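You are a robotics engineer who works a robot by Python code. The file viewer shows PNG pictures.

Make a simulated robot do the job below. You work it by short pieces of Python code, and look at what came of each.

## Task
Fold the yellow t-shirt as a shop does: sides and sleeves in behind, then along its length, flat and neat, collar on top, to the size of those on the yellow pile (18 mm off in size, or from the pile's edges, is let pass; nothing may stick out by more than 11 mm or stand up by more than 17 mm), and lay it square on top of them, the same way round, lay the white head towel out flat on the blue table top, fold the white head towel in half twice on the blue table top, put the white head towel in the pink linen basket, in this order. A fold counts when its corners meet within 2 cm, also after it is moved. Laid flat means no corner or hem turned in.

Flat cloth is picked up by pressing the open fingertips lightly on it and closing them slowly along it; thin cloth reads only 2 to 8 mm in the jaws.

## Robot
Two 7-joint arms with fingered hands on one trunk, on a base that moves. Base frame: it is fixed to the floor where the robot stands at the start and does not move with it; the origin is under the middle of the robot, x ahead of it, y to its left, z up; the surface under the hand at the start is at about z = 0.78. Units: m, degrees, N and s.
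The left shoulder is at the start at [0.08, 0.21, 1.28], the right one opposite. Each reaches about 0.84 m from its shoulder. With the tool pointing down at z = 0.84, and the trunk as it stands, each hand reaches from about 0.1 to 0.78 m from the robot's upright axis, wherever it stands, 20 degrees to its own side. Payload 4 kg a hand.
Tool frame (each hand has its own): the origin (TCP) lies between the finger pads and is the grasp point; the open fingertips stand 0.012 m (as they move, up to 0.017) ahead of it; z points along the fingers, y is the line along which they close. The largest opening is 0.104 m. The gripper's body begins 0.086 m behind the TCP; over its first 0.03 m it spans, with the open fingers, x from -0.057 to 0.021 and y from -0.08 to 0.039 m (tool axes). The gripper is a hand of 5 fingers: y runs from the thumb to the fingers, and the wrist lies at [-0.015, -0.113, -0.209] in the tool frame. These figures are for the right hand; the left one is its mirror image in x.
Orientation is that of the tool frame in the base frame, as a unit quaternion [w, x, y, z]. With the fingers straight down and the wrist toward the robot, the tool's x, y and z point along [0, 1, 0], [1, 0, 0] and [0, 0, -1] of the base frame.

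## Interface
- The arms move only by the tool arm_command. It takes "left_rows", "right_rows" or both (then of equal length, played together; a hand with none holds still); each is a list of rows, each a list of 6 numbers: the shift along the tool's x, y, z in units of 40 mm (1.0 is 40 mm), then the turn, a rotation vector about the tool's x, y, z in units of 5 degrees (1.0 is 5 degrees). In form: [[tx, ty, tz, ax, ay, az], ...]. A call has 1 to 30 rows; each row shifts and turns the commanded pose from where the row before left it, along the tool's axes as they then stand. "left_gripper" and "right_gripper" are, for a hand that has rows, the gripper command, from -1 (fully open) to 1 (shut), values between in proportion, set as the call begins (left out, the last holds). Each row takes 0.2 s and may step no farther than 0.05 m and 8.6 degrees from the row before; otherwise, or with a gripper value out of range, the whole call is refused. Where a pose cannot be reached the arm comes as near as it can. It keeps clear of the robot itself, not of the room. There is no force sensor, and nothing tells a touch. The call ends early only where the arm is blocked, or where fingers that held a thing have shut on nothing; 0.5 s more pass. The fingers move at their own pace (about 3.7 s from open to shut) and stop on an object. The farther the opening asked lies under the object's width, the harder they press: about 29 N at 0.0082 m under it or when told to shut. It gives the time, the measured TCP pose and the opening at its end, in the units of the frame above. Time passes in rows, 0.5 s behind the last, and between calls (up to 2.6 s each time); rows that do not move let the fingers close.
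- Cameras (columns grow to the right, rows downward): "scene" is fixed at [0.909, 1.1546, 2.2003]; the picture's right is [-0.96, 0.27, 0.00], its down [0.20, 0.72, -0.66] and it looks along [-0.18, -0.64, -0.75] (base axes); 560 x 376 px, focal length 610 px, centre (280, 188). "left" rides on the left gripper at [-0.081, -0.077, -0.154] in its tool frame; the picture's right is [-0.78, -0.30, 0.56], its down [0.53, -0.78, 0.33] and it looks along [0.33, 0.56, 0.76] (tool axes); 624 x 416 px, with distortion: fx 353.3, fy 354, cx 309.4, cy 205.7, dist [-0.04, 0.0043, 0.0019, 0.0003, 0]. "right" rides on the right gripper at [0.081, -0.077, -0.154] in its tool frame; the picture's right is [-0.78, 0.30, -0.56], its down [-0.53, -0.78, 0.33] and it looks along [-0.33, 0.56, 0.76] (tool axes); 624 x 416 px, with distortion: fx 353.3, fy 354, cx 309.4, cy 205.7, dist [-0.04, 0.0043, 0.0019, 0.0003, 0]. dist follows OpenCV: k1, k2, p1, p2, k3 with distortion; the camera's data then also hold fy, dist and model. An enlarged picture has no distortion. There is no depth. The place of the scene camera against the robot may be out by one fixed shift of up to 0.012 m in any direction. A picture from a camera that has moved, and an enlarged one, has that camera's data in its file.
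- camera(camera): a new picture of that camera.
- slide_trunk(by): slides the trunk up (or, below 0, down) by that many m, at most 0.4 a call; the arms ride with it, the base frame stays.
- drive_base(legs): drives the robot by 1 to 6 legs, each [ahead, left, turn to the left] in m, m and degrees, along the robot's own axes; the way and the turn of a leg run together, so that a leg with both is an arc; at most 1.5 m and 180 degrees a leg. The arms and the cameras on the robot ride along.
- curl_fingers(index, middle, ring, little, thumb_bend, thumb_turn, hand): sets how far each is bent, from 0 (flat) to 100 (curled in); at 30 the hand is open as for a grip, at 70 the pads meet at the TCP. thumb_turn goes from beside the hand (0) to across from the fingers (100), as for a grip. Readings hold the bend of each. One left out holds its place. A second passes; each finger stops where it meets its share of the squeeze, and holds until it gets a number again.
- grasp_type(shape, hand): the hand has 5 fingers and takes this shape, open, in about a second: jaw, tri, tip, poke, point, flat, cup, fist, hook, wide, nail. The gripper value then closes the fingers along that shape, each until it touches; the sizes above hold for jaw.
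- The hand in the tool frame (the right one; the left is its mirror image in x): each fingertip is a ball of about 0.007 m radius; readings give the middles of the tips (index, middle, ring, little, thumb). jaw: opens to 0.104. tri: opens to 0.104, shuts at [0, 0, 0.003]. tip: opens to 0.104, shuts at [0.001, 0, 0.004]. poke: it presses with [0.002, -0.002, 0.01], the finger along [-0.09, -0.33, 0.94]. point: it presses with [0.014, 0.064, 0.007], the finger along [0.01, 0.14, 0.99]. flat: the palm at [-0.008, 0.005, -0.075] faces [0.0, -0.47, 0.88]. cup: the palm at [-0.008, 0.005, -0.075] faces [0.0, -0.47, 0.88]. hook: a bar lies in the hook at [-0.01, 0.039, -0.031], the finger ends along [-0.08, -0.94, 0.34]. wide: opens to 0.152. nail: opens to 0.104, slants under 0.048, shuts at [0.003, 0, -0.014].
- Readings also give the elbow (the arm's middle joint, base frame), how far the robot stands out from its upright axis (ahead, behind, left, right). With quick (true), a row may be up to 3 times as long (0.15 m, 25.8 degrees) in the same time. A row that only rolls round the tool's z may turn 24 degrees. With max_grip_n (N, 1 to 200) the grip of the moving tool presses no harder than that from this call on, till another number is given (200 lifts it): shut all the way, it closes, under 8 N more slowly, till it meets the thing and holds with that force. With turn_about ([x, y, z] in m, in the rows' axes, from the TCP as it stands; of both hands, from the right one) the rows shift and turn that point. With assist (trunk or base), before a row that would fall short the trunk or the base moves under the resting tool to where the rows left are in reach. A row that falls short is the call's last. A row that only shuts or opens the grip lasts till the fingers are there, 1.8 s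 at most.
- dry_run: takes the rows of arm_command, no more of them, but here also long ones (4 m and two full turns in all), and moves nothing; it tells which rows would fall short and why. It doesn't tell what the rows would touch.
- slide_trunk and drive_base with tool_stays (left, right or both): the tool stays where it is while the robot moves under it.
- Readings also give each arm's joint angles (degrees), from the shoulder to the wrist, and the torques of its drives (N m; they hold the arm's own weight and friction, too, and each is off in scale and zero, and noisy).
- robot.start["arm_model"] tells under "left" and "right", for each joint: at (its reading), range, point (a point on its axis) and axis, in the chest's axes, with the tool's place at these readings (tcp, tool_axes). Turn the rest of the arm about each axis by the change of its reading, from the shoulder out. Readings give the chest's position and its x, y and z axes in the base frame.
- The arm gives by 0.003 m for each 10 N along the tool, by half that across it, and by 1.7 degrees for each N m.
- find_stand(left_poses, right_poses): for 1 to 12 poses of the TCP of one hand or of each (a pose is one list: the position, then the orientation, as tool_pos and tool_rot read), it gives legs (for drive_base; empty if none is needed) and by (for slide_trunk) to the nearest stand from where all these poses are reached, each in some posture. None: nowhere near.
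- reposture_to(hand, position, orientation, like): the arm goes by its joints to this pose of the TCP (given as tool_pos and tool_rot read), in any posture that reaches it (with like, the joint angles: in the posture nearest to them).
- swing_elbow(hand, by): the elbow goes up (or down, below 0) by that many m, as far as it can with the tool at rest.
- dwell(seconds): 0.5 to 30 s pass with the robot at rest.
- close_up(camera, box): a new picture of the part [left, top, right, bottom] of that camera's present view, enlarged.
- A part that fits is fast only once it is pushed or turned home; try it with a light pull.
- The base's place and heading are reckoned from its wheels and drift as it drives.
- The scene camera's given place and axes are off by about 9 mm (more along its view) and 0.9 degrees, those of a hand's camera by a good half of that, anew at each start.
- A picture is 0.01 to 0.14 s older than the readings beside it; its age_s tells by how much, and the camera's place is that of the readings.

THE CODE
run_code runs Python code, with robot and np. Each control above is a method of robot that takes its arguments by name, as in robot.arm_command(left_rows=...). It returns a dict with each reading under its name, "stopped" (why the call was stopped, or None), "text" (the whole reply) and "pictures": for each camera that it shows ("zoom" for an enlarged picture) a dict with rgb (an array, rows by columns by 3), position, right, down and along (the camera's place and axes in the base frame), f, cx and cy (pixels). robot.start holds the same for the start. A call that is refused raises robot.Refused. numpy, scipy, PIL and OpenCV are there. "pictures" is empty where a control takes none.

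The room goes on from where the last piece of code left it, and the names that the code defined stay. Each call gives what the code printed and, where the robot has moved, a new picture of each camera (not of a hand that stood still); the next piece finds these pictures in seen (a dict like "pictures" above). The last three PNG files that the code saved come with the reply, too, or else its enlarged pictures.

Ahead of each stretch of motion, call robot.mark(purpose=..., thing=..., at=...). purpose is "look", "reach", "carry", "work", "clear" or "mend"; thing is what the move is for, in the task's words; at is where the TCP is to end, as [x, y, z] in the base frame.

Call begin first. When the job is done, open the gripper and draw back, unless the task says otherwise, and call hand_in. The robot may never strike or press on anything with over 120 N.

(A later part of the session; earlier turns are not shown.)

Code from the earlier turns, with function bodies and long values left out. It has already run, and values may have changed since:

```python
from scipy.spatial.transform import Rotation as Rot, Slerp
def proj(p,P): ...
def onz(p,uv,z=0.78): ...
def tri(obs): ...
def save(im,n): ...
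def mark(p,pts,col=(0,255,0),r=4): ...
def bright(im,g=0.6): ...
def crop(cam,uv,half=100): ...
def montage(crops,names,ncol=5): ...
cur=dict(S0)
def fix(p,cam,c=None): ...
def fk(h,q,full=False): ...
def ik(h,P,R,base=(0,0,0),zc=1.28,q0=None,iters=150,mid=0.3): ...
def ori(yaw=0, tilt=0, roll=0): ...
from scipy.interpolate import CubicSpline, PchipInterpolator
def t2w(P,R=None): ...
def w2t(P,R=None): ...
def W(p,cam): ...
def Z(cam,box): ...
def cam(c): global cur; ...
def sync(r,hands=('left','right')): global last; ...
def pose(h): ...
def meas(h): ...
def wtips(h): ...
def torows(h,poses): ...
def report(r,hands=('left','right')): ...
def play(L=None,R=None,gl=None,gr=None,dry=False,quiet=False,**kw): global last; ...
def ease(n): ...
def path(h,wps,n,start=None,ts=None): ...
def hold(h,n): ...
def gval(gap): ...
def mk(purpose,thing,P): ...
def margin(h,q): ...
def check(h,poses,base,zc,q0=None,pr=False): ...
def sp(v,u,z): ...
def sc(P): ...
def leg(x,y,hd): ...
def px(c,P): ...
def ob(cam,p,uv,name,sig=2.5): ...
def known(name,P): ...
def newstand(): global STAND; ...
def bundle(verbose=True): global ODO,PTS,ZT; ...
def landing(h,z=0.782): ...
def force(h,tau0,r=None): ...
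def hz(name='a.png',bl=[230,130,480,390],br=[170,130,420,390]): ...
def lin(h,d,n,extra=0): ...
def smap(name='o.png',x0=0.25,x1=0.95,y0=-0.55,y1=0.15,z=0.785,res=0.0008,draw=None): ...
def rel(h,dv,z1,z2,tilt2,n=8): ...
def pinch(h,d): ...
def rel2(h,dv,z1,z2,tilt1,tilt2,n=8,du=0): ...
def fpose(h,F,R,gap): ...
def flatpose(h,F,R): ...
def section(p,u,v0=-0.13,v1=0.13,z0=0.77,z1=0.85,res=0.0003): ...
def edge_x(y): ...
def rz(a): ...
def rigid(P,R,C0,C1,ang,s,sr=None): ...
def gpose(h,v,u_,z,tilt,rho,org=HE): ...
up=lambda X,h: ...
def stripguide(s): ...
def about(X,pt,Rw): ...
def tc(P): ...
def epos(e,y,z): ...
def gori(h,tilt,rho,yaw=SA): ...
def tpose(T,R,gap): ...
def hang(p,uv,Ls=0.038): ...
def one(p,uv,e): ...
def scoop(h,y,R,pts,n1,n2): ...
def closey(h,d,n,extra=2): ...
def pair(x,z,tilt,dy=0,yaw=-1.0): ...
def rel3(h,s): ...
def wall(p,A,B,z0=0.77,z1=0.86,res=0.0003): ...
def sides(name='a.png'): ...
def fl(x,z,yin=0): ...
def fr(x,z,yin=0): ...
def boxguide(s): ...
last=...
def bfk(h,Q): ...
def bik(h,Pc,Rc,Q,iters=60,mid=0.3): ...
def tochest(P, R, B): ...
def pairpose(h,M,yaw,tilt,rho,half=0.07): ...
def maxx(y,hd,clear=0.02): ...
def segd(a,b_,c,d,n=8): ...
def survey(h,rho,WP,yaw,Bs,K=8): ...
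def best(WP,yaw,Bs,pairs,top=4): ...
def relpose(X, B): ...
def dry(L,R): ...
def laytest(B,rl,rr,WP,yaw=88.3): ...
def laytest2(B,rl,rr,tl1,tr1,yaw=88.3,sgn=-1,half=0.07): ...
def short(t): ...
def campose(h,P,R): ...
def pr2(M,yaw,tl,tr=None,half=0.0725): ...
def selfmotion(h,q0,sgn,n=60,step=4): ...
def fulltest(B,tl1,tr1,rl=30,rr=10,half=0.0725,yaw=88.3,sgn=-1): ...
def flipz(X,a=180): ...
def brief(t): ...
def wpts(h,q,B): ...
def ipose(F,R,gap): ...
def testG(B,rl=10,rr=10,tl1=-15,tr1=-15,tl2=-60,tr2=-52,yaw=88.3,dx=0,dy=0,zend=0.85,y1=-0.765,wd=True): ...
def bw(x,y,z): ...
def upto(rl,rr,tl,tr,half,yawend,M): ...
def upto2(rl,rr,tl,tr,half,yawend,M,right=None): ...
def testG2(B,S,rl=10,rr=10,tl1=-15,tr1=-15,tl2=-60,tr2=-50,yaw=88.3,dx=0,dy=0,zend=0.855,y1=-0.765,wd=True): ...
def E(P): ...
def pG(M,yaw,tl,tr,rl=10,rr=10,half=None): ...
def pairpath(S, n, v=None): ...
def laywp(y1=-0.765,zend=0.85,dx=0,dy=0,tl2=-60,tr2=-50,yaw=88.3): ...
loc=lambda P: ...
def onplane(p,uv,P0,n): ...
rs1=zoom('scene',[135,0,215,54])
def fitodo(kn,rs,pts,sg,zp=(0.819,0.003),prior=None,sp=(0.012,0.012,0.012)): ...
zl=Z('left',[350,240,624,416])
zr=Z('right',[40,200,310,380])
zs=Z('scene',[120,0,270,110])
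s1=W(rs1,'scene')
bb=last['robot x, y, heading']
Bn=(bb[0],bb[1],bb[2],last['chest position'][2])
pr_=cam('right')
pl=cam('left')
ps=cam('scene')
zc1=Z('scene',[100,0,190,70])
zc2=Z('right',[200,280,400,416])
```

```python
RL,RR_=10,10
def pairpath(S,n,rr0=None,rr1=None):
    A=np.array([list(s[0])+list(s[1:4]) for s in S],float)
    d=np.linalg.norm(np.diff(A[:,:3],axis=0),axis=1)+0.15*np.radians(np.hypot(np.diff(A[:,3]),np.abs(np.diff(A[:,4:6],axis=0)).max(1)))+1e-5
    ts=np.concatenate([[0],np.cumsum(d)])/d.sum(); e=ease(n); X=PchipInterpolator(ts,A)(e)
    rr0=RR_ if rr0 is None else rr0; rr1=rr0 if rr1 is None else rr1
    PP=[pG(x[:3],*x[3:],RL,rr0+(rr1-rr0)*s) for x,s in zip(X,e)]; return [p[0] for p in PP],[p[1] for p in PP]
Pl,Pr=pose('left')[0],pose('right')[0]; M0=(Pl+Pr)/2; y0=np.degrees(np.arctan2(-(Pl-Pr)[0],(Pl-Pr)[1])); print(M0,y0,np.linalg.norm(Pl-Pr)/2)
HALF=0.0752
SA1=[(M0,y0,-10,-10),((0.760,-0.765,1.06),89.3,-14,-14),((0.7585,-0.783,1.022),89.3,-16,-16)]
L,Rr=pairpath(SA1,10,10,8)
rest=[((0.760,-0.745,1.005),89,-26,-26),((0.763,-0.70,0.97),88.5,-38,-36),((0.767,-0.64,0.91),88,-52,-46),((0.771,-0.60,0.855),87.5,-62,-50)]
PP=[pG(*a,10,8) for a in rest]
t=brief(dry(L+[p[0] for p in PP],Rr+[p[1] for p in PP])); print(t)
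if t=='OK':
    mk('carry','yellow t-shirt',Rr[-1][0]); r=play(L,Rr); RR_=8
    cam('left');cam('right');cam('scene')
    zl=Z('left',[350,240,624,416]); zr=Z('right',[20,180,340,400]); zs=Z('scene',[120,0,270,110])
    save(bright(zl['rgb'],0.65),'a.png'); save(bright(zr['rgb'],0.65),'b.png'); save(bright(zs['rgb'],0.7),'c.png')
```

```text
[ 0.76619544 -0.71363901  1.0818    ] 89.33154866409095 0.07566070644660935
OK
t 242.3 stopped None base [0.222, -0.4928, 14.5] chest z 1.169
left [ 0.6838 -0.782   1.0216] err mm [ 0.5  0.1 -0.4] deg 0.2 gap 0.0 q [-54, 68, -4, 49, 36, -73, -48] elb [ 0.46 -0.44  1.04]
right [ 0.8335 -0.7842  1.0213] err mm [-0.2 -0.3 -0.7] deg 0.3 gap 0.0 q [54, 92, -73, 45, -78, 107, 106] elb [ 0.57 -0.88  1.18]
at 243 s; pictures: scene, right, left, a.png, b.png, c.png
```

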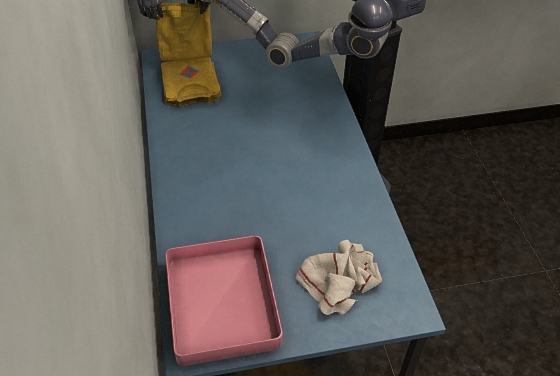

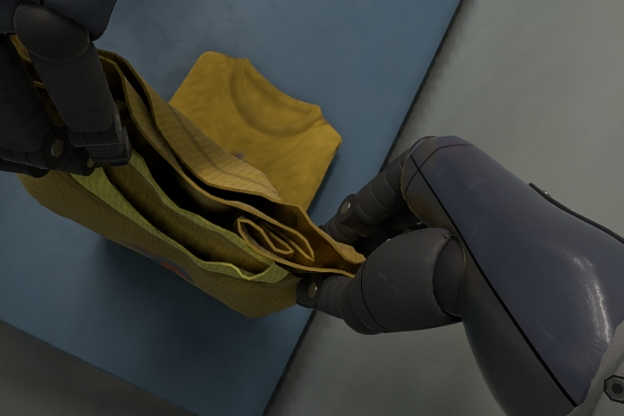

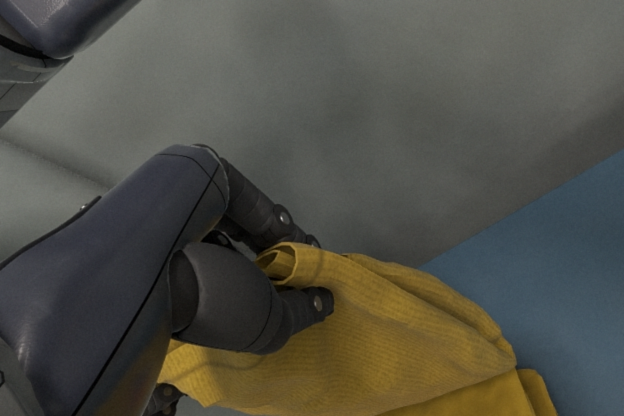

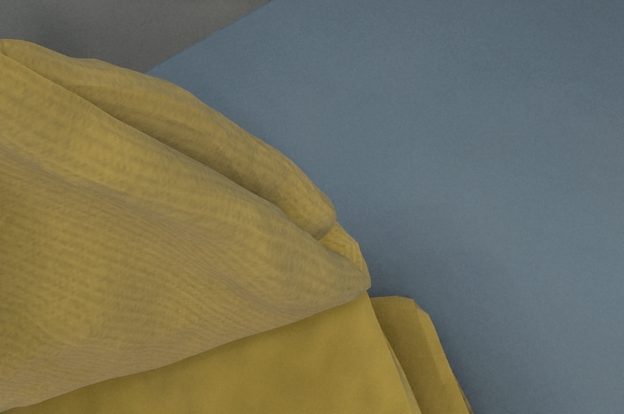

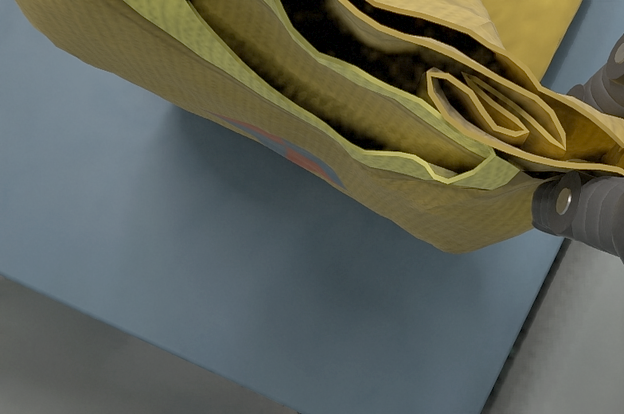

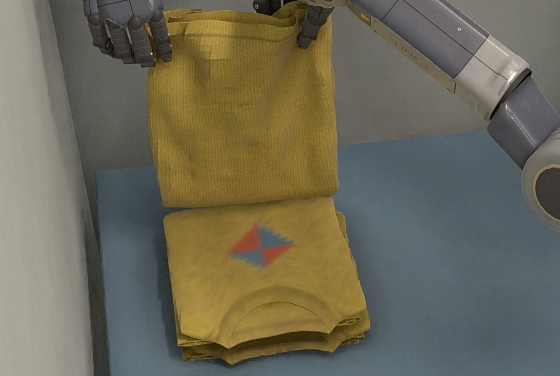

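```python
print('near bottom',tri([(zl,(370,288)),(zs,(338,190))]))
SA2=[SA1[-1],((0.759,-0.768,0.997),89.3,-19,-19),((0.761,-0.728,0.975),89,-28,-27),((0.764,-0.682,0.94),88.7,-40,-37),((0.767,-0.642,0.90),88.3,-52,-45),((0.770,-0.615,0.865),88,-60,-50)]
L,Rr=pairpath(SA2,18)
t=brief(dry(L,Rr)); print(t)
if t=='OK':
    mk('carry','yellow t-shirt',Rr[-1][0]); r=play(L,Rr)
    cam('left');cam('right');cam('scene')
    zl=Z('left',[230,160,600,406]); zr=Z('right',[0,80,460,390]); zs=Z('scene',[130,25,260,115])
    save(bright(zl['rgb'],0.65),'a.png'); save(bright(zr['rgb'],0.65),'b.png'); save(bright(zs['rgb'],0.7),'c.png')
```

```text
near bottom (array([ 0.66207405, -0.76516736,  0.83161674]), [0.0005896862585872694, 0.0005896862585874071])
OK
t 247.0 stopped None base [0.222, -0.4928, 14.5] chest z 1.169
left [ 0.6953 -0.6122  0.8656] err mm [0.5 0.2 0.6] deg 0.3 gap 0.0 q [-39, 31, 20, 51, 89, -77, -106] elb [ 0.37 -0.33  0.9 ]
right [ 0.845  -0.6179  0.8642] err mm [-0.1 -0.3 -0.8] deg 0.3 gap 0.0 q [20, 82, -95, 41, -98, 94, 133] elb [ 0.65 -0.72  1.13]
at 248 s; pictures: scene, right, left, a.png, b.png, c.png
```

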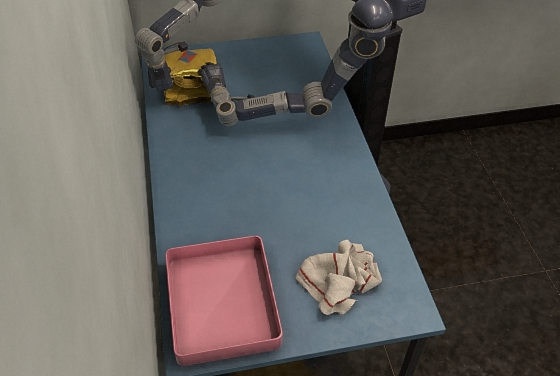

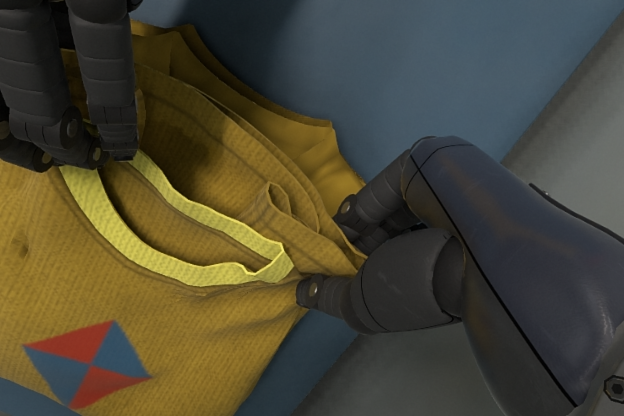

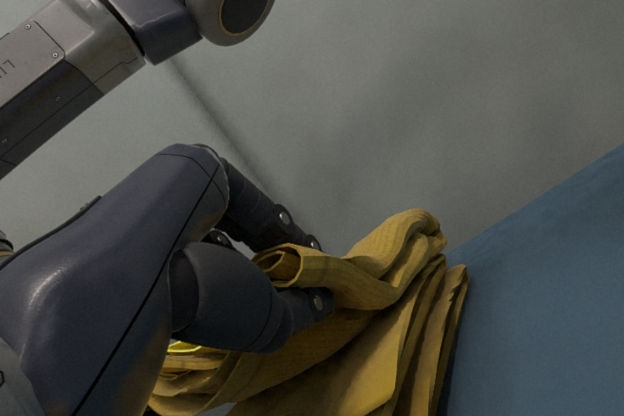

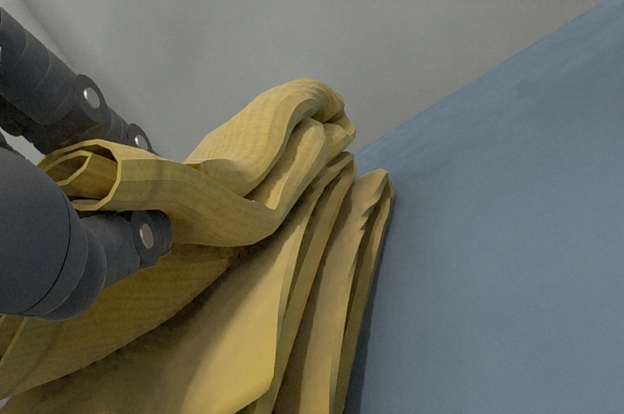

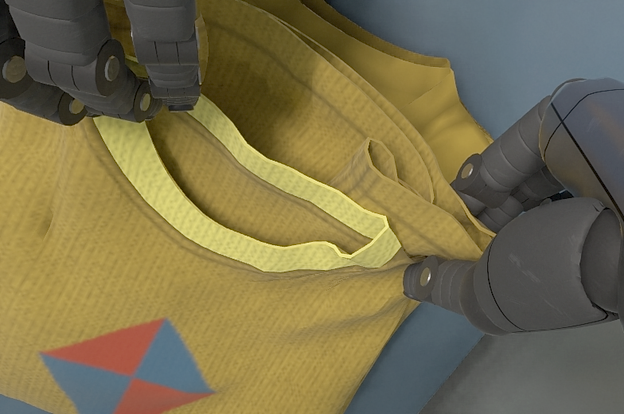

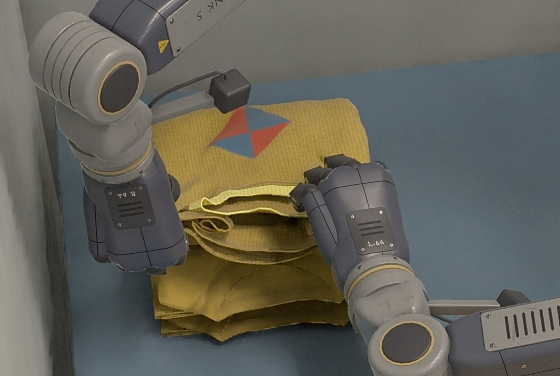

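```python
zs=Z('scene',[158,42,228,108]); zr=Z('right',[180,90,390,320]); zl=Z('left',[330,190,490,320])
save(bright(zs['rgb'],0.65),'a.png'); save(bright(zr['rgb'],0.6),'b.png'); save(bright(zl['rgb'],0.55),'c.png')
print(zs['rgb'].shape,zr['rgb'].shape,zl['rgb'].shape,zl['position'],zr['position'])
```

```text
(376, 560, 3) (414, 624, 3) (414, 624, 3) [ 0.59165654 -0.45040966  0.86939955] [ 0.78597049 -0.54057662  1.03049504]
at 250 s; pictures: a.png, b.png, c.png
```

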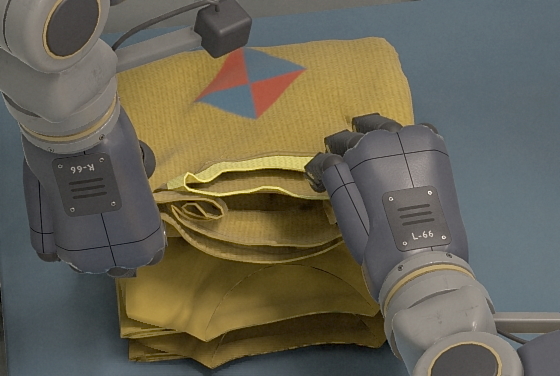

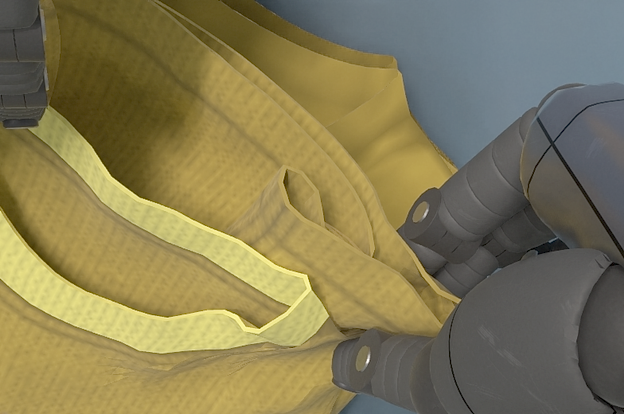

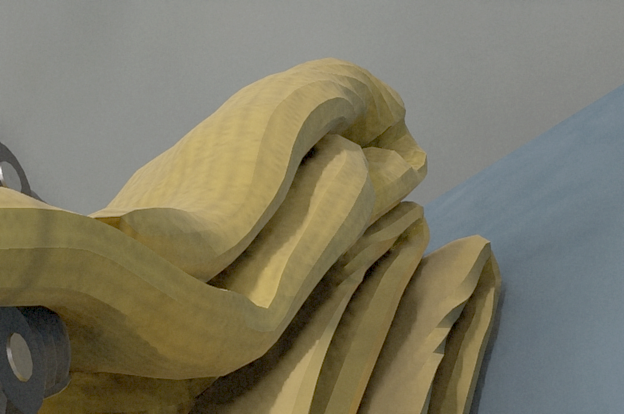

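```python
pr_=W(cur['right'],'right'); pl=W(cur['left'],'left')
for nm,o in [('collar tip R',[(zs,(186,175)),(zr,(307,275))]),('panel hem',[(zs,(227,205)),(zr,(288,167))]),('logo c',[(zs,(249,84)),(pr_,(90,365))]),('logo collar',[(zs,(255,118)),(pr_,(115,321))]),('logo near',[(zs,(305,70)),(pr_,(24,347))]),('logo far',[(zs,(195,99)),(pr_,(150,377))]),('pile tip far',[(zs,(208,342)),(zr,(398,70))]),('fold near',[(zs,(388,42)),(zl,(402,100))])]:
    X,e=tri(o); print(nm,X.round(4),np.round(e,4))
def curve3(pa,A,pb,Bp):
    # points A in picture pa matched to polyline Bp in picture pb
    Bp=np.array(Bp,float); D=np.vstack([Bp[i]+(Bp[i+1]-Bp[i])*t for i in range(len(Bp)-1) for t in np.linspace(0,1,30)]); out=[]
    for uv in A:
        r_=[tri([(pa,uv),(pb,d)]) for d in D]; k=int(np.argmin([x[1][0] for x in r_])); out.append((r_[k][0].round(4),round(r_[k][1][0],4)))
    return out
print('hem',curve3(zr,[(215,0),(290,90),(350,160),(400,235)],zs,[(160,200),(185,232),(215,256),(260,263),(310,256),(340,238)]))
print('back neck',curve3(zr,[(100,165),(160,205),(230,235)],zs,[(190,190),(225,197),(265,189),(300,196),(325,197)]))
for z in(0.83,0.84,0.85): print(z,'fold silhouette',[onz(zs,uv,z).round(3) for uv in[(380,38),(300,42),(130,70)]])
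```

```text
collar tip R [ 0.8125 -0.5943  0.9051] [0.0004 0.0004]
panel hem [ 0.795  -0.5775  0.8921] [0.0032 0.0032]
logo c [ 0.7576 -0.7399  0.8602] [0.0013 0.0013]
logo collar [ 0.7601 -0.7002  0.8621] [0.0016 0.0016]
logo near [ 0.7187 -0.7505  0.8566] [0.0011 0.0011]
logo far [ 0.7933 -0.7221  0.868 ] [0. 0.]
pile tip far [ 0.8193 -0.5507  0.8111] [0.0026 0.0026]
fold near [ 0.6581 -0.8012  0.8328] [0.0026 0.0026]
hem [(array([ 0.7642, -0.557 ,  0.8595]), 0.0001), (array([ 0.7913, -0.5682,  0.8565]), 0.0002), (array([ 0.8135, -0.5745,  0.87  ]), 0.0001), (array([ 0.8284, -0.5793,  0.8947]), 0.0001)]
back neck [(array([ 0.7584, -0.6053,  0.8746]), 0.0001), (array([ 0.7758, -0.6074,  0.8757]), 0.0001), (array([ 0.7949, -0.605 ,  0.8785]), 0.0)]
0.83 fold silhouette [array([ 0.66 , -0.813,  0.83 ]), array([ 0.712, -0.822,  0.83 ]), array([ 0.827, -0.818,  0.83 ])]
0.84 fold silhouette [array([ 0.661, -0.799,  0.84 ]), array([ 0.714, -0.808,  0.84 ]), array([ 0.828, -0.804,  0.84 ])]
0.85 fold silhouette [array([ 0.663, -0.785,  0.85 ]), array([ 0.715, -0.793,  0.85 ]), array([ 0.828, -0.789,  0.85 ])]
at 250 s; pictures: none, as the robot has not moved
```

```python
SA3=[SA2[-1],((0.774,-0.611,0.853),88,-63,-52)]
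L,Rr=pairpath(SA3,3)
def openkeep(X,side,g,n):
    # keep the lower digit still while the hand opens to g; side=+1: fingers are the lower digit
    y=X[1].apply([0,1,0]); return [(X[0]-side*y*(g/2)*min(1,(i+1.5)/n),X[1]) for i in range(n)]
G=0.032
L2=openkeep(L[-1],-1,G,6); R2=openkeep(Rr[-1],1,G,6)
L3=path('left',[(L2[-1][0]+[0,0.045,-0.004],L2[-1][1]),(L2[-1][0]+[0,0.075,0.0],L2[-1][1])],9,start=L2[-1])
R3=path('right',[(R2[-1][0]+[0,0.05,-0.004],R2[-1][1]),(R2[-1][0]+[0,0.085,0.002],pG((0,0,0),88,0,-47,10,8)[1][1])],9,start=R2[-1])
t=brief(dry(L+L2+L3,Rr+R2+R3)); print(t,L3[-1][0],R3[-1][0])
if t=='OK':
    mk('carry','yellow t-shirt',Rr[-1][0]); play(L,Rr,quiet=True)
    mk('clear','yellow t-shirt',R3[-1][0]); r=play(L2+L3,R2+R3,gl=gval(G),gr=gval(G))
    cam('left');cam('right');cam('scene')
    zl=Z('left',[250,170,620,416]); zr=Z('right',[0,150,400,416]); zs=Z('scene',[145,35,250,115])
    save(bright(zl['rgb'],0.65),'a.png'); save(bright(zr['rgb'],0.65),'b.png'); save(bright(zs['rgb'],0.7),'c.png')
```

```text
OK [ 0.69859231 -0.54063498  0.8672561 ] [ 0.84881041 -0.53846903  0.86760817]
t 258.1 stopped None base [0.222, -0.4928, 14.5] chest z 1.169
left [ 0.6989 -0.5402  0.8675] err mm [0.3 0.5 0.2] deg 0.4 gap 0.031 q [-30, 30, 22, 50, 90, -87, -107] elb [ 0.37 -0.31  0.9 ]
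right [ 0.8493 -0.5388  0.8666] err mm [ 0.5 -0.4 -1. ] deg 0.4 gap 0.0304 q [7, 83, -93, 28, -95, 93, 133] elb [ 0.65 -0.66  1.13]
at 258 s; pictures: scene, right, left, a.png, b.png, c.png
```

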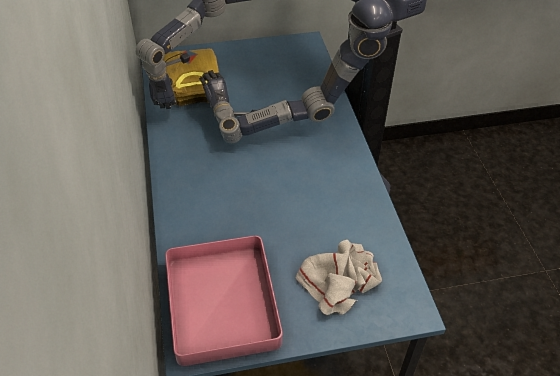

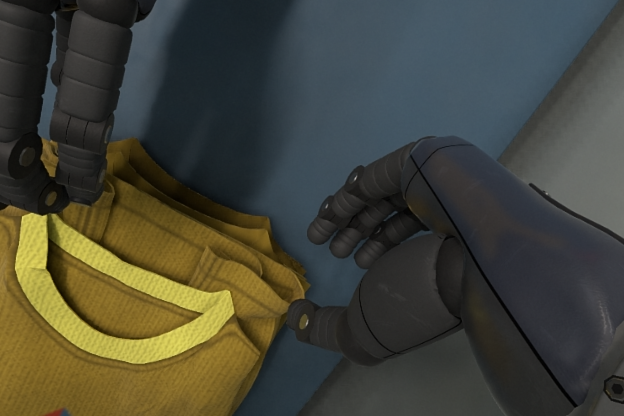

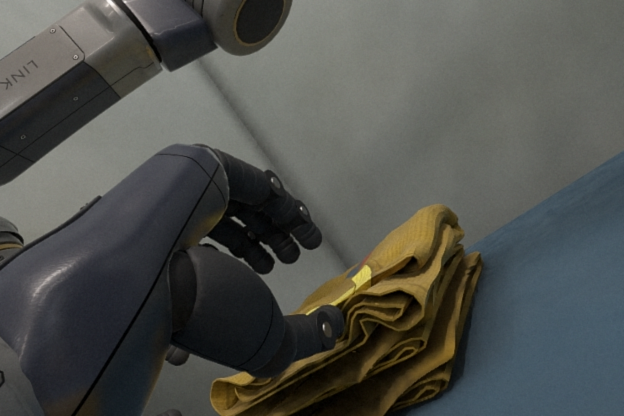

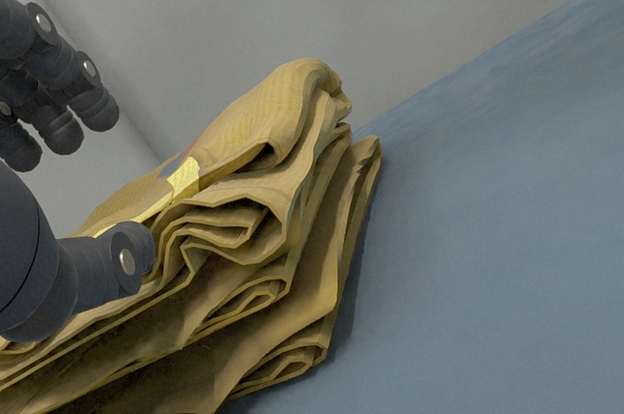

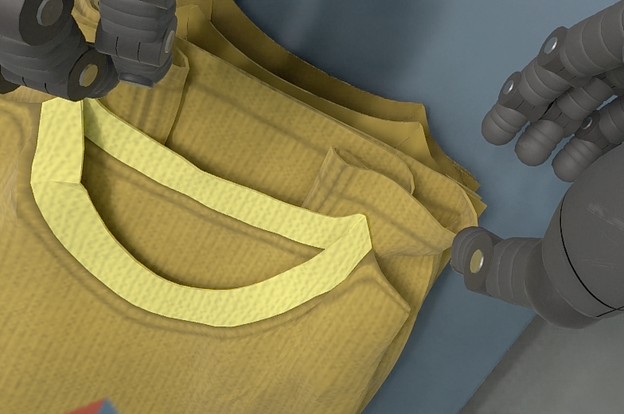

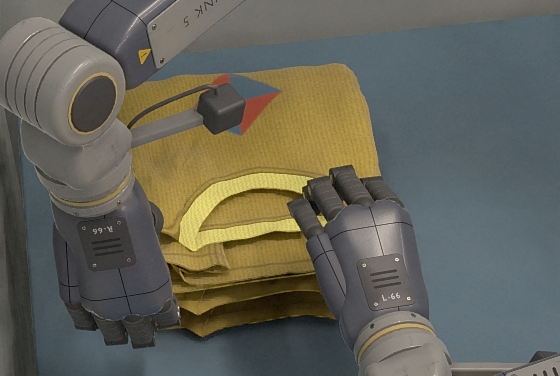

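```python
pr_=W(cur['right'],'right'); pl=W(cur['left'],'left')
for nm,o in [('collar tip R',[(zs,(187,250)),(zr,(363,215))]),('panel hem R',[(zs,(229,268)),(zr,(332,147))]),('pile tip far',[(zs,(200,338)),(zr,(424,104))]),('collar inner R',[(zs,(195,235)),(zr,(325,250))])]:
    X,e=tri(o); print(nm,X.round(4),np.round(e,4))
print('back neck',curve3(zr,[(130,128),(180,157),(240,185),(300,208)],zs,[(187,250),(215,242),(260,236),(300,232),(330,228)]))
print('front neck',curve3(zr,[(100,240),(150,280),(200,291),(260,283)],zs,[(195,232),(205,212),(225,195),(260,188),(300,193)]))
print('hem',curve3(zr,[(240,75),(300,108),(380,140),(440,175)],zs,[(170,290),(200,287),(250,281),(310,272),(350,266)]))
za=Z('left',[300,250,420,350]); zb=Z('left',[200,290,360,416]); zc_=Z('scene',[160,62,225,108])
save(bright(za['rgb'],0.55),'a.png'); save(bright(zb['rgb'],0.55),'b.png'); save(bright(zc_['rgb'],0.65),'c.png'); print(za['position'],zr['position'])
```

```text
collar tip R [ 0.8163 -0.582   0.8474] [0.0011 0.0011]
panel hem R [ 0.7908 -0.5644  0.8393] [0.0015 0.0015]
pile tip far [ 0.8205 -0.5463  0.7924] [0.0014 0.0014]
collar inner R [ 0.8089 -0.6061  0.8422] [0.0005 0.0005]
back neck [(array([ 0.7234, -0.5918,  0.8406]), 0.0), (array([ 0.7429, -0.5963,  0.8381]), 0.0001), (array([ 0.7677, -0.596 ,  0.8397]), 0.0), (array([ 0.7926, -0.5928,  0.8428]), 0.0002)]
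front neck [(array([ 0.7293, -0.643 ,  0.8404]), 0.0001), (array([ 0.7533, -0.6499,  0.843 ]), 0.0002), (array([ 0.7729, -0.6418,  0.848 ]), 0.0), (array([ 0.7922, -0.6249,  0.8515]), 0.0)]
hem [(array([ 0.7484, -0.5588,  0.8281]), 0.0003), (array([ 0.7737, -0.5614,  0.8262]), 0.0001), (array([ 0.8081, -0.5564,  0.8317]), 0.0001), (array([ 0.8362, -0.5581,  0.8328]), 0.001)]
[ 0.59593774 -0.3777501   0.86335129] [ 0.78965008 -0.46928829  1.03585322]
at 258 s; pictures: a.png, b.png, c.png
```

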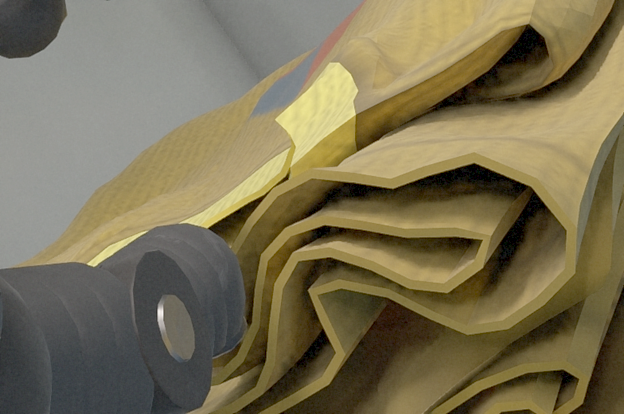

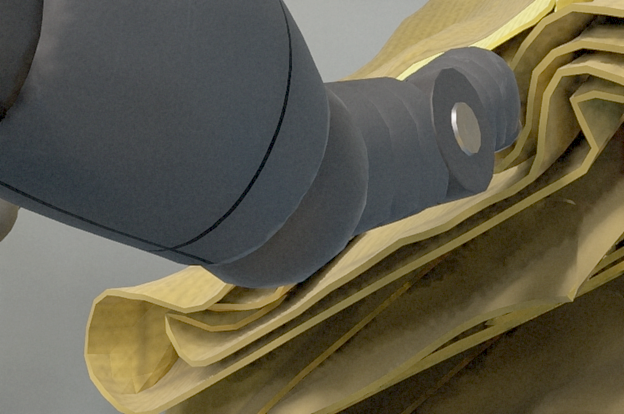

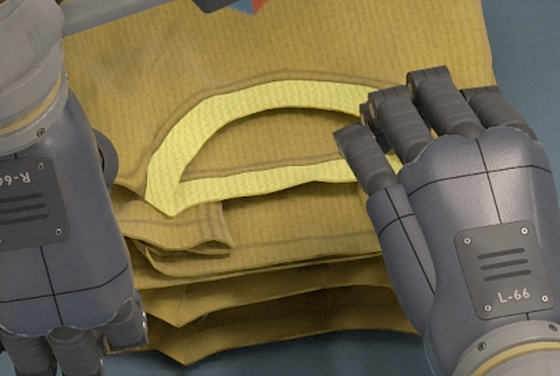

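```python
tauR0=list(last['right_joint torques'])
RpR=ori(88,-45,5); GR=0.045
def fpose2(F,R,gap,x=0.0): return (np.array(F)-R.apply([x,gap/2+0.007,0.006]),R)
RcL=ori(-91,42,0)*Rot.from_euler('y',0); GL=0.034
RcL=pG((0,0,0),89,-42,0,8,0)[0][1]
print(RcL.as_matrix().round(2))
Xp=[fpose2((0.845,-0.550,0.853),RpR,GR,-0.003),fpose2((0.844,-0.563,0.842),RpR,GR,-0.003),fpose2((0.844,-0.563,0.825),RpR,GR,-0.003)]
Xl=[tpose((0.725,-0.538,0.848),pG((0,0,0),89,-52,0,9,0)[0][1],GL),tpose((0.748,-0.556,0.840),RcL,GL),tpose((0.749,-0.578,0.8325),RcL,GL)]
Rr=path('right',Xp,9); L=path('left',Xl,9)
L2=path('left',[tpose((0.749,-0.610,0.8315),RcL,GL)],5,start=L[-1])
t=brief(dry(L+L2,Rr+[Rr[-1]]*5)); print(t)
if t=='OK':
    mk('reach','yellow t-shirt',L2[-1][0]); r=play(L+L2,Rr,gl=gval(GL),gr=gval(GR))
    print(wtips('left').round(4),wtips('right').round(4),force('right',tauR0).round(1),r['right_bend'])
    cam('left');cam('right');cam('scene')
    zl=Z('left',[230,170,520,362]); zr=Z('right',[60,130,400,356]); zs=Z('scene',[145,35,250,115])
    save(bright(zl['rgb'],0.6),'a.png'); save(bright(zr['rgb'],0.6),'b.png'); save(bright(zs['rgb'],0.7),'c.png')
```

```text
[[ 0.99 -0.01  0.13]
 [ 0.08 -0.74 -0.66]
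 [ 0.1   0.67 -0.74]]
OK
t 261.3 stopped None base [0.222, -0.4928, 14.5] chest z 1.169
left [ 0.749  -0.6258  0.8494] err mm [ 0.7 -0.  -0.4] deg 0.2 gap 0.0328 q [-35, 45, 12, 40, 72, -72, -99] elb [ 0.43 -0.34  0.94]
right [ 0.8411 -0.5808  0.8497] err mm [ 0.2 -1.5 -0.6] deg 0.2 gap 0.0419 q [20, 81, -94, 44, -97, 89, 136] elb [ 0.65 -0.72  1.12]
[[ 0.7428 -0.6477  0.8623]
 [ 0.7599 -0.6457  0.8639]
 [ 0.7758 -0.643   0.8683]
 [ 0.7898 -0.6345  0.8799]
 [ 0.7494 -0.6091  0.8302]] [[ 0.8355 -0.5619  0.8254]
 [ 0.8527 -0.5636  0.8258]
 [ 0.8682 -0.5627  0.8268]
 [ 0.8851 -0.5536  0.833 ]
 [ 0.8396 -0.6041  0.8691]] [ 0.3 -1.1  0.6] [52.0, 53.0, 53.0, 53.0, 54.0, 100.0]
at 261 s; pictures: scene, right, left, a.png, b.png, c.png
```

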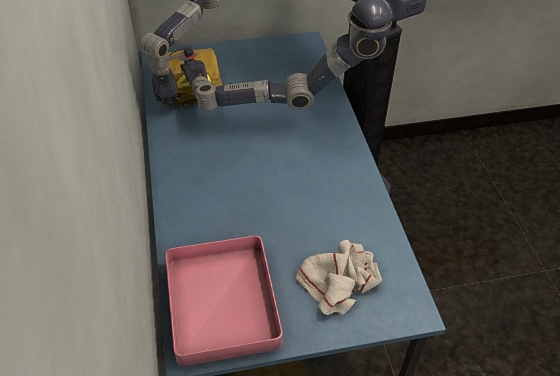

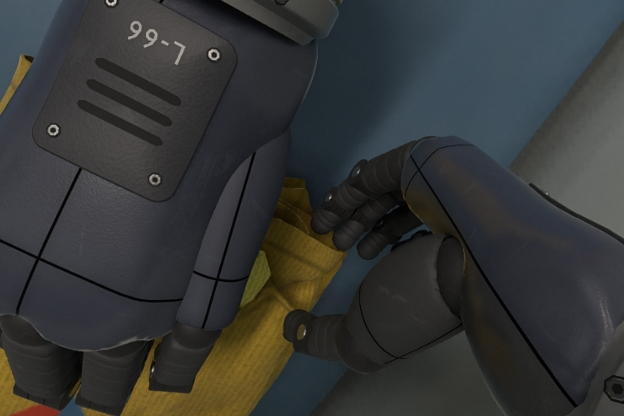

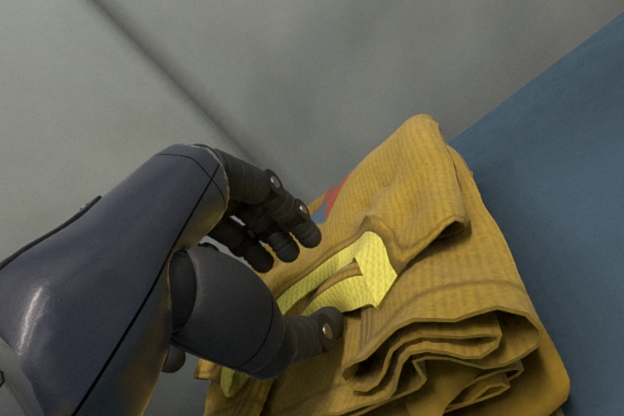

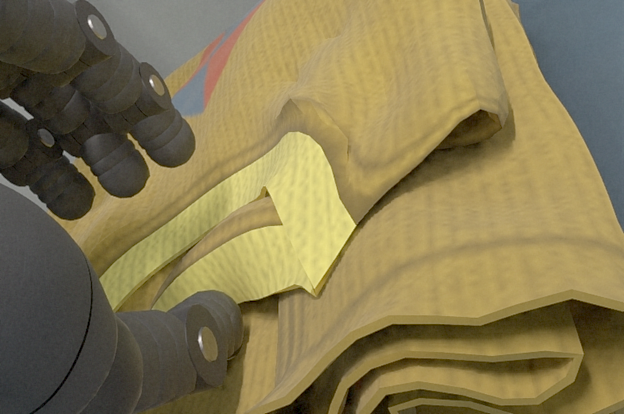

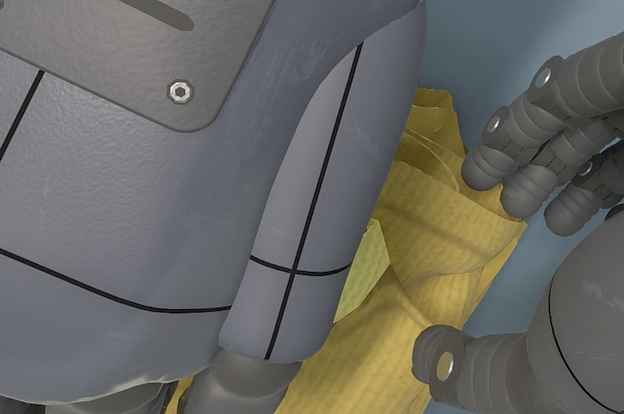

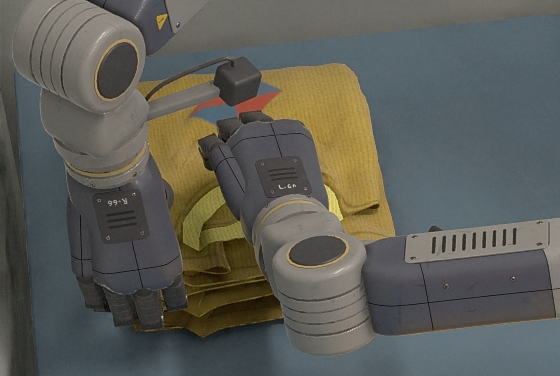

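```python
za=Z('left',[290,260,410,340]); zb=Z('right',[280,185,385,275])
save(bright(za['rgb'],0.7),'a.png'); save(bright(zb['rgb'],0.5),'b.png')
print(proj(za,wtips('left')[4]).round(0), za['position'])
print('tip L',tri([(zl,(315,293)),(zs,(340,220))]))
for z in(0.830,0.835,0.84,0.845): print(z,[onz(zl,uv,z).round(4) for uv in[(245,302),(275,295)]])
```

```text
[207. 326.] [ 0.64891865 -0.4716271   0.90573404]
tip L (array([ 0.70223285, -0.57598994,  0.85077108]), [0.006237586937594751, 0.006237586937594559])
0.83 [array([ 0.7396, -0.6113,  0.83  ]), array([ 0.7299, -0.6069,  0.83  ])]
0.835 [array([ 0.7336, -0.6021,  0.835 ]), array([ 0.7245, -0.5979,  0.835 ])]
0.84 [array([ 0.7276, -0.5929,  0.84  ]), array([ 0.7192, -0.589 ,  0.84  ])]
0.845 [array([ 0.7216, -0.5837,  0.845 ]), array([ 0.7138, -0.5801,  0.845 ])]
at 261 s; pictures: a.png, b.png
```

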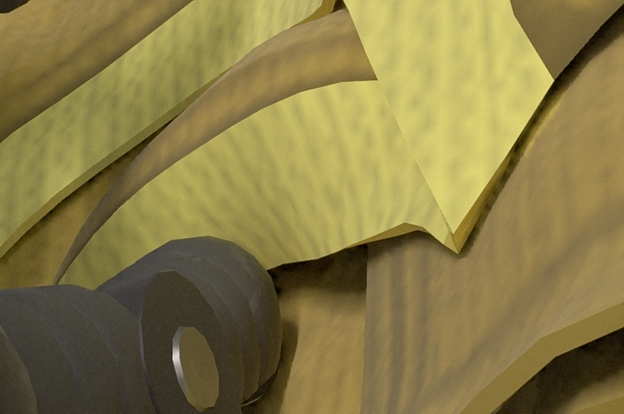

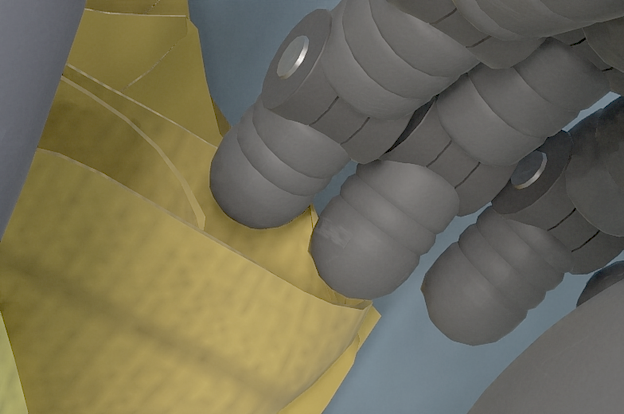

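```python
print(last['time'])
za=Z('left',[290,260,410,340])
for nm,uvs in[('ridge',[(60,280),(100,205),(160,135),(230,70)]),('seam',[(75,260),(150,182),(230,125),(320,88)]),('front edge',[(5,255),(100,170),(200,95)])]:
    for uv in uvs:
        print(nm,uv,[onz(za,uv,z)[:2].round(3).tolist() for z in(0.836,0.842,0.848,0.854)])
```

```text
261.3
ridge (60, 280) [[0.769, -0.624], [0.759, -0.611], [0.749, -0.598], [0.738, -0.584]]
ridge (100, 205) [[0.766, -0.634], [0.756, -0.62], [0.746, -0.606], [0.736, -0.592]]
ridge (160, 135) [[0.758, -0.641], [0.749, -0.626], [0.739, -0.612], [0.73, -0.597]]
ridge (230, 70) [[0.748, -0.645], [0.739, -0.63], [0.731, -0.615], [0.722, -0.6]]
seam (75, 260) [[0.768, -0.626], [0.757, -0.613], [0.747, -0.599], [0.737, -0.586]]
seam (150, 182) [[0.757, -0.632], [0.748, -0.618], [0.739, -0.604], [0.729, -0.59]]
seam (230, 125) [[0.745, -0.632], [0.737, -0.619], [0.729, -0.605], [0.721, -0.591]]
seam (320, 88) [[0.732, -0.627], [0.725, -0.614], [0.718, -0.601], [0.71, -0.587]]
front edge (5, 255) [[0.783, -0.638], [0.772, -0.624], [0.76, -0.609], [0.749, -0.595]]
front edge (100, 170) [[0.769, -0.643], [0.758, -0.628], [0.748, -0.613], [0.738, -0.599]]
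front edge (200, 95) [[0.753, -0.644], [0.744, -0.629], [0.735, -0.614], [0.726, -0.6]]
at 261 s; pictures: 646_zoom.png
```

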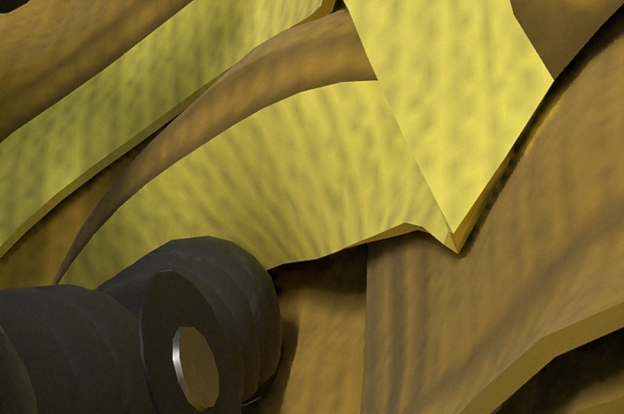

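```python
tauL0=list(last['left_joint torques'])
L=path('left',[tpose((0.750,-0.595,0.8315),RcL,GL),tpose((0.751,-0.582,0.832),RcL,GL)],4)
L+=path('left',[tpose((0.751,-0.581,0.8235),RcL,GL)],3,start=L[-1])
Rr=lin('right',[0,-0.001,-0.003],3)
mk('mend','yellow t-shirt',L[-1][0]); r=play(L,Rr)
print(wtips('left')[4].round(4),force('left',tauL0).round(1),force('right',tauR0).round(1),r['left_bend'],r['right_bend'])
cam('left');cam('right');cam('scene')
za=Z('left',[270,220,450,340]); save(bright(za['rgb'],0.7),'a.png')
```

```text
t 263.2 stopped None base [0.222, -0.4928, 14.5] chest z 1.169
left [ 0.7505 -0.5971  0.8419] err mm [ 0.2 -0.3  0.1] deg 0.1 gap 0.0331 q [-32, 44, 13, 40, 72, -75, -100] elb [ 0.43 -0.33  0.94]
right [ 0.8409 -0.581   0.8467] err mm [-0.  -0.7 -0.6] deg 0.2 gap 0.0419 q [20, 81, -94, 44, -97, 89, 136] elb [ 0.65 -0.72  1.12]
[ 0.7518 -0.5814  0.8238] [ 0.8 -1.9  0.9] [ 0.5 -1.1  0.5] [57.0, 57.0, 57.0, 57.0, 57.0, 100.0] [52.0, 53.0, 53.0, 53.0, 54.0, 100.0]
at 263 s; pictures: scene, right, left, a.png
```

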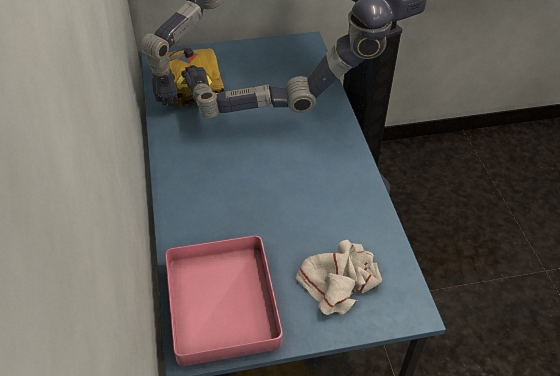

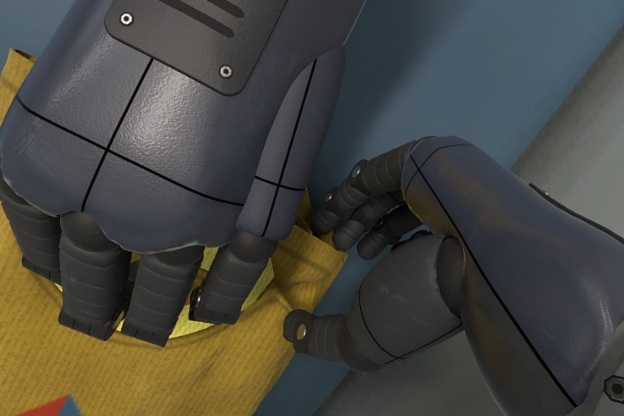

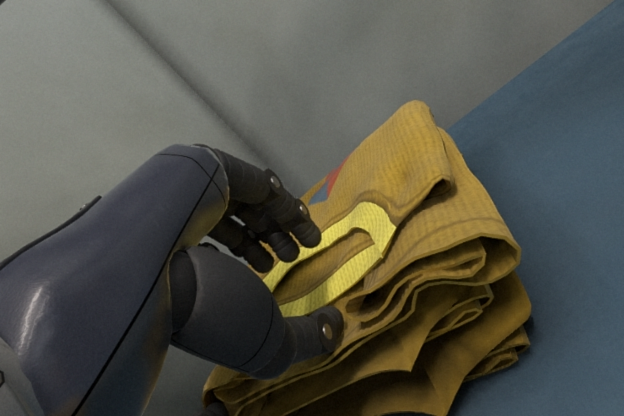

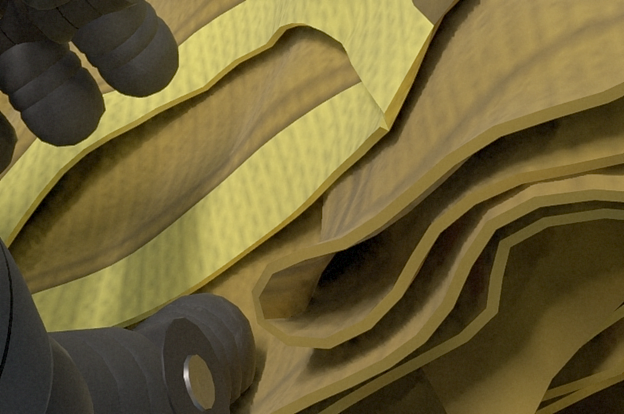

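```python
for uv in[(130,324),(200,283),(260,240),(320,195),(383,130)]:
    print(uv,[onplane(za,uv,np.array([0,y,0]),np.array([0,1,0])).round(4).tolist() for y in(-0.585,-0.592,-0.599,-0.606)])
zr=Z('right',[100,215,320,360]); save(bright(zr['rgb'],0.6),'a.png')
zs=Z('scene',[160,55,230,110]); save(bright(zs['rgb'],0.65),'b.png')
```

```text
(130, 324) [[0.76, -0.585, 0.8312], [0.7654, -0.592, 0.8279], [0.7708, -0.599, 0.8246], [0.7762, -0.606, 0.8213]]
(200, 283) [[0.7458, -0.585, 0.8305], [0.7505, -0.592, 0.8272], [0.7553, -0.599, 0.8239], [0.76, -0.606, 0.8205]]
(260, 240) [[0.7335, -0.585, 0.831], [0.7376, -0.592, 0.8277], [0.7417, -0.599, 0.8244], [0.7458, -0.606, 0.821]]
(320, 195) [[0.7217, -0.585, 0.8317], [0.7252, -0.592, 0.8284], [0.7287, -0.599, 0.8251], [0.7322, -0.606, 0.8218]]
(383, 130) [[0.7082, -0.585, 0.8344], [0.711, -0.592, 0.8313], [0.7139, -0.599, 0.8281], [0.7167, -0.606, 0.825]]
at 263 s; pictures: a.png, b.png
```

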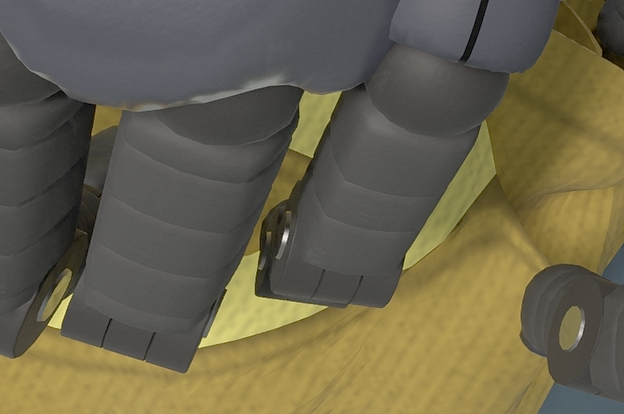

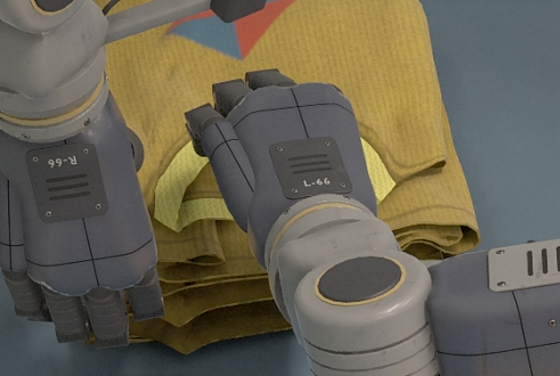

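```python
Rp2=pG((0,0,0),89,-7,0,21,0)[0][1]; G2=0.036
X1=tpose((0.748,-0.580,0.834),pG((0,0,0),89,-30,0,14,0)[0][1],0.034)
X2=tpose((0.746,-0.581,0.8315),Rp2,G2)
L=path('left',[X1,X2],8)
print('index',(X2[0]+Rp2.apply([-0.006,G2/2+0.007,0.007])).round(4),'middle',(X2[0]+Rp2.apply([0.011,G2/2+0.007,0.007])).round(4))
t=brief(dry(L,hold('right',8))); print(t)
if t=='OK':
    mk('reach','yellow t-shirt',L[-1][0]); r=play(L,None,gl=gval(G2))
    print(wtips('left').round(4),force('right',tauR0).round(1),r['left_bend'])
    cam('left');cam('right');cam('scene')
    za=Z('left',[240,190,480,350]); save(bright(za['rgb'],0.7),'a.png')
```

```text
index [ 0.741  -0.6313  0.8318] middle [ 0.7568 -0.6308  0.8378]
OK
t 265.3 stopped None base [0.222, -0.4928, 14.5] chest z 1.169
left [ 0.7447 -0.6053  0.8374] err mm [0.2 0.1 0.1] deg 0.4 gap 0.0353 q [-38, 41, -4, 63, 35, -68, -73] elb [ 0.41 -0.34  0.93]
[[ 0.7401 -0.6315  0.8347]
 [ 0.7562 -0.6299  0.841 ]
 [ 0.7703 -0.6303  0.8517]
 [ 0.7799 -0.6307  0.8673]
 [ 0.746  -0.5804  0.8318]] [ 0.5 -1.1  0.6] [56.0, 56.0, 56.0, 56.0, 56.0, 100.0]
at 266 s; pictures: scene, left, a.png
```

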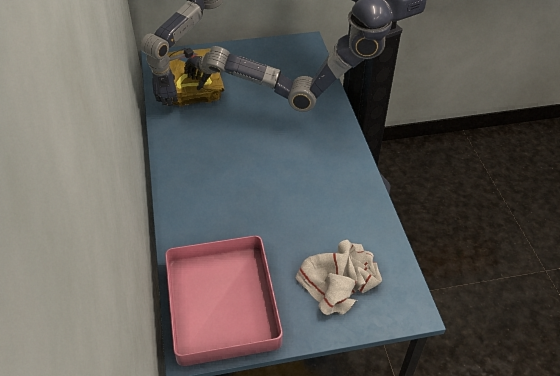

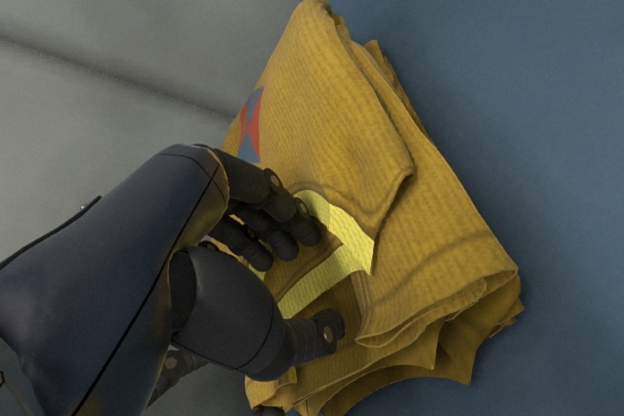

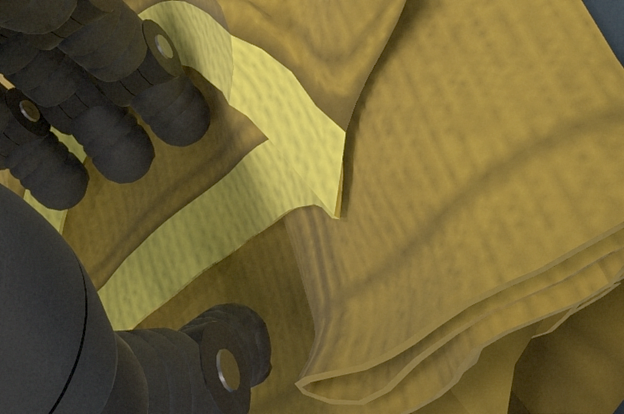

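```python
P,R=pose('left'); y=R.apply([0,1,0])
L=[(P+[0,0,-0.0025],R)]+[(P+[0,0,-0.0025]+y*0.0165*k,R) for k in(0.3,0.5,0.68,0.85,1,1,1)]
mk('reach','yellow t-shirt',L[-1][0]); r=play(L,None,gl=1,max_grip_n=9)
print(wtips('left').round(4),r['left_bend'])
cam('left');cam('right');cam('scene')
za=Z('left',[240,200,480,360]); save(bright(za['rgb'],0.6),'a.png')
```

```text
t 267.7 stopped None base [0.222, -0.4928, 14.5] chest z 1.169
left [ 0.745  -0.6219  0.8367] err mm [ 0.8 -0.1 -0.1] deg 0.3 gap 0.0 q [-39, 43, -4, 61, 35, -66, -72] elb [ 0.42 -0.34  0.94]
[[ 0.7406 -0.6251  0.8319]
 [ 0.758  -0.6219  0.8376]
 [ 0.7707 -0.6194  0.8472]
 [ 0.7798 -0.6211  0.8633]
 [ 0.7461 -0.6161  0.832 ]] [70.0, 71.0, 72.0, 72.0, 70.0, 100.0]
at 268 s; pictures: scene, left, a.png
```

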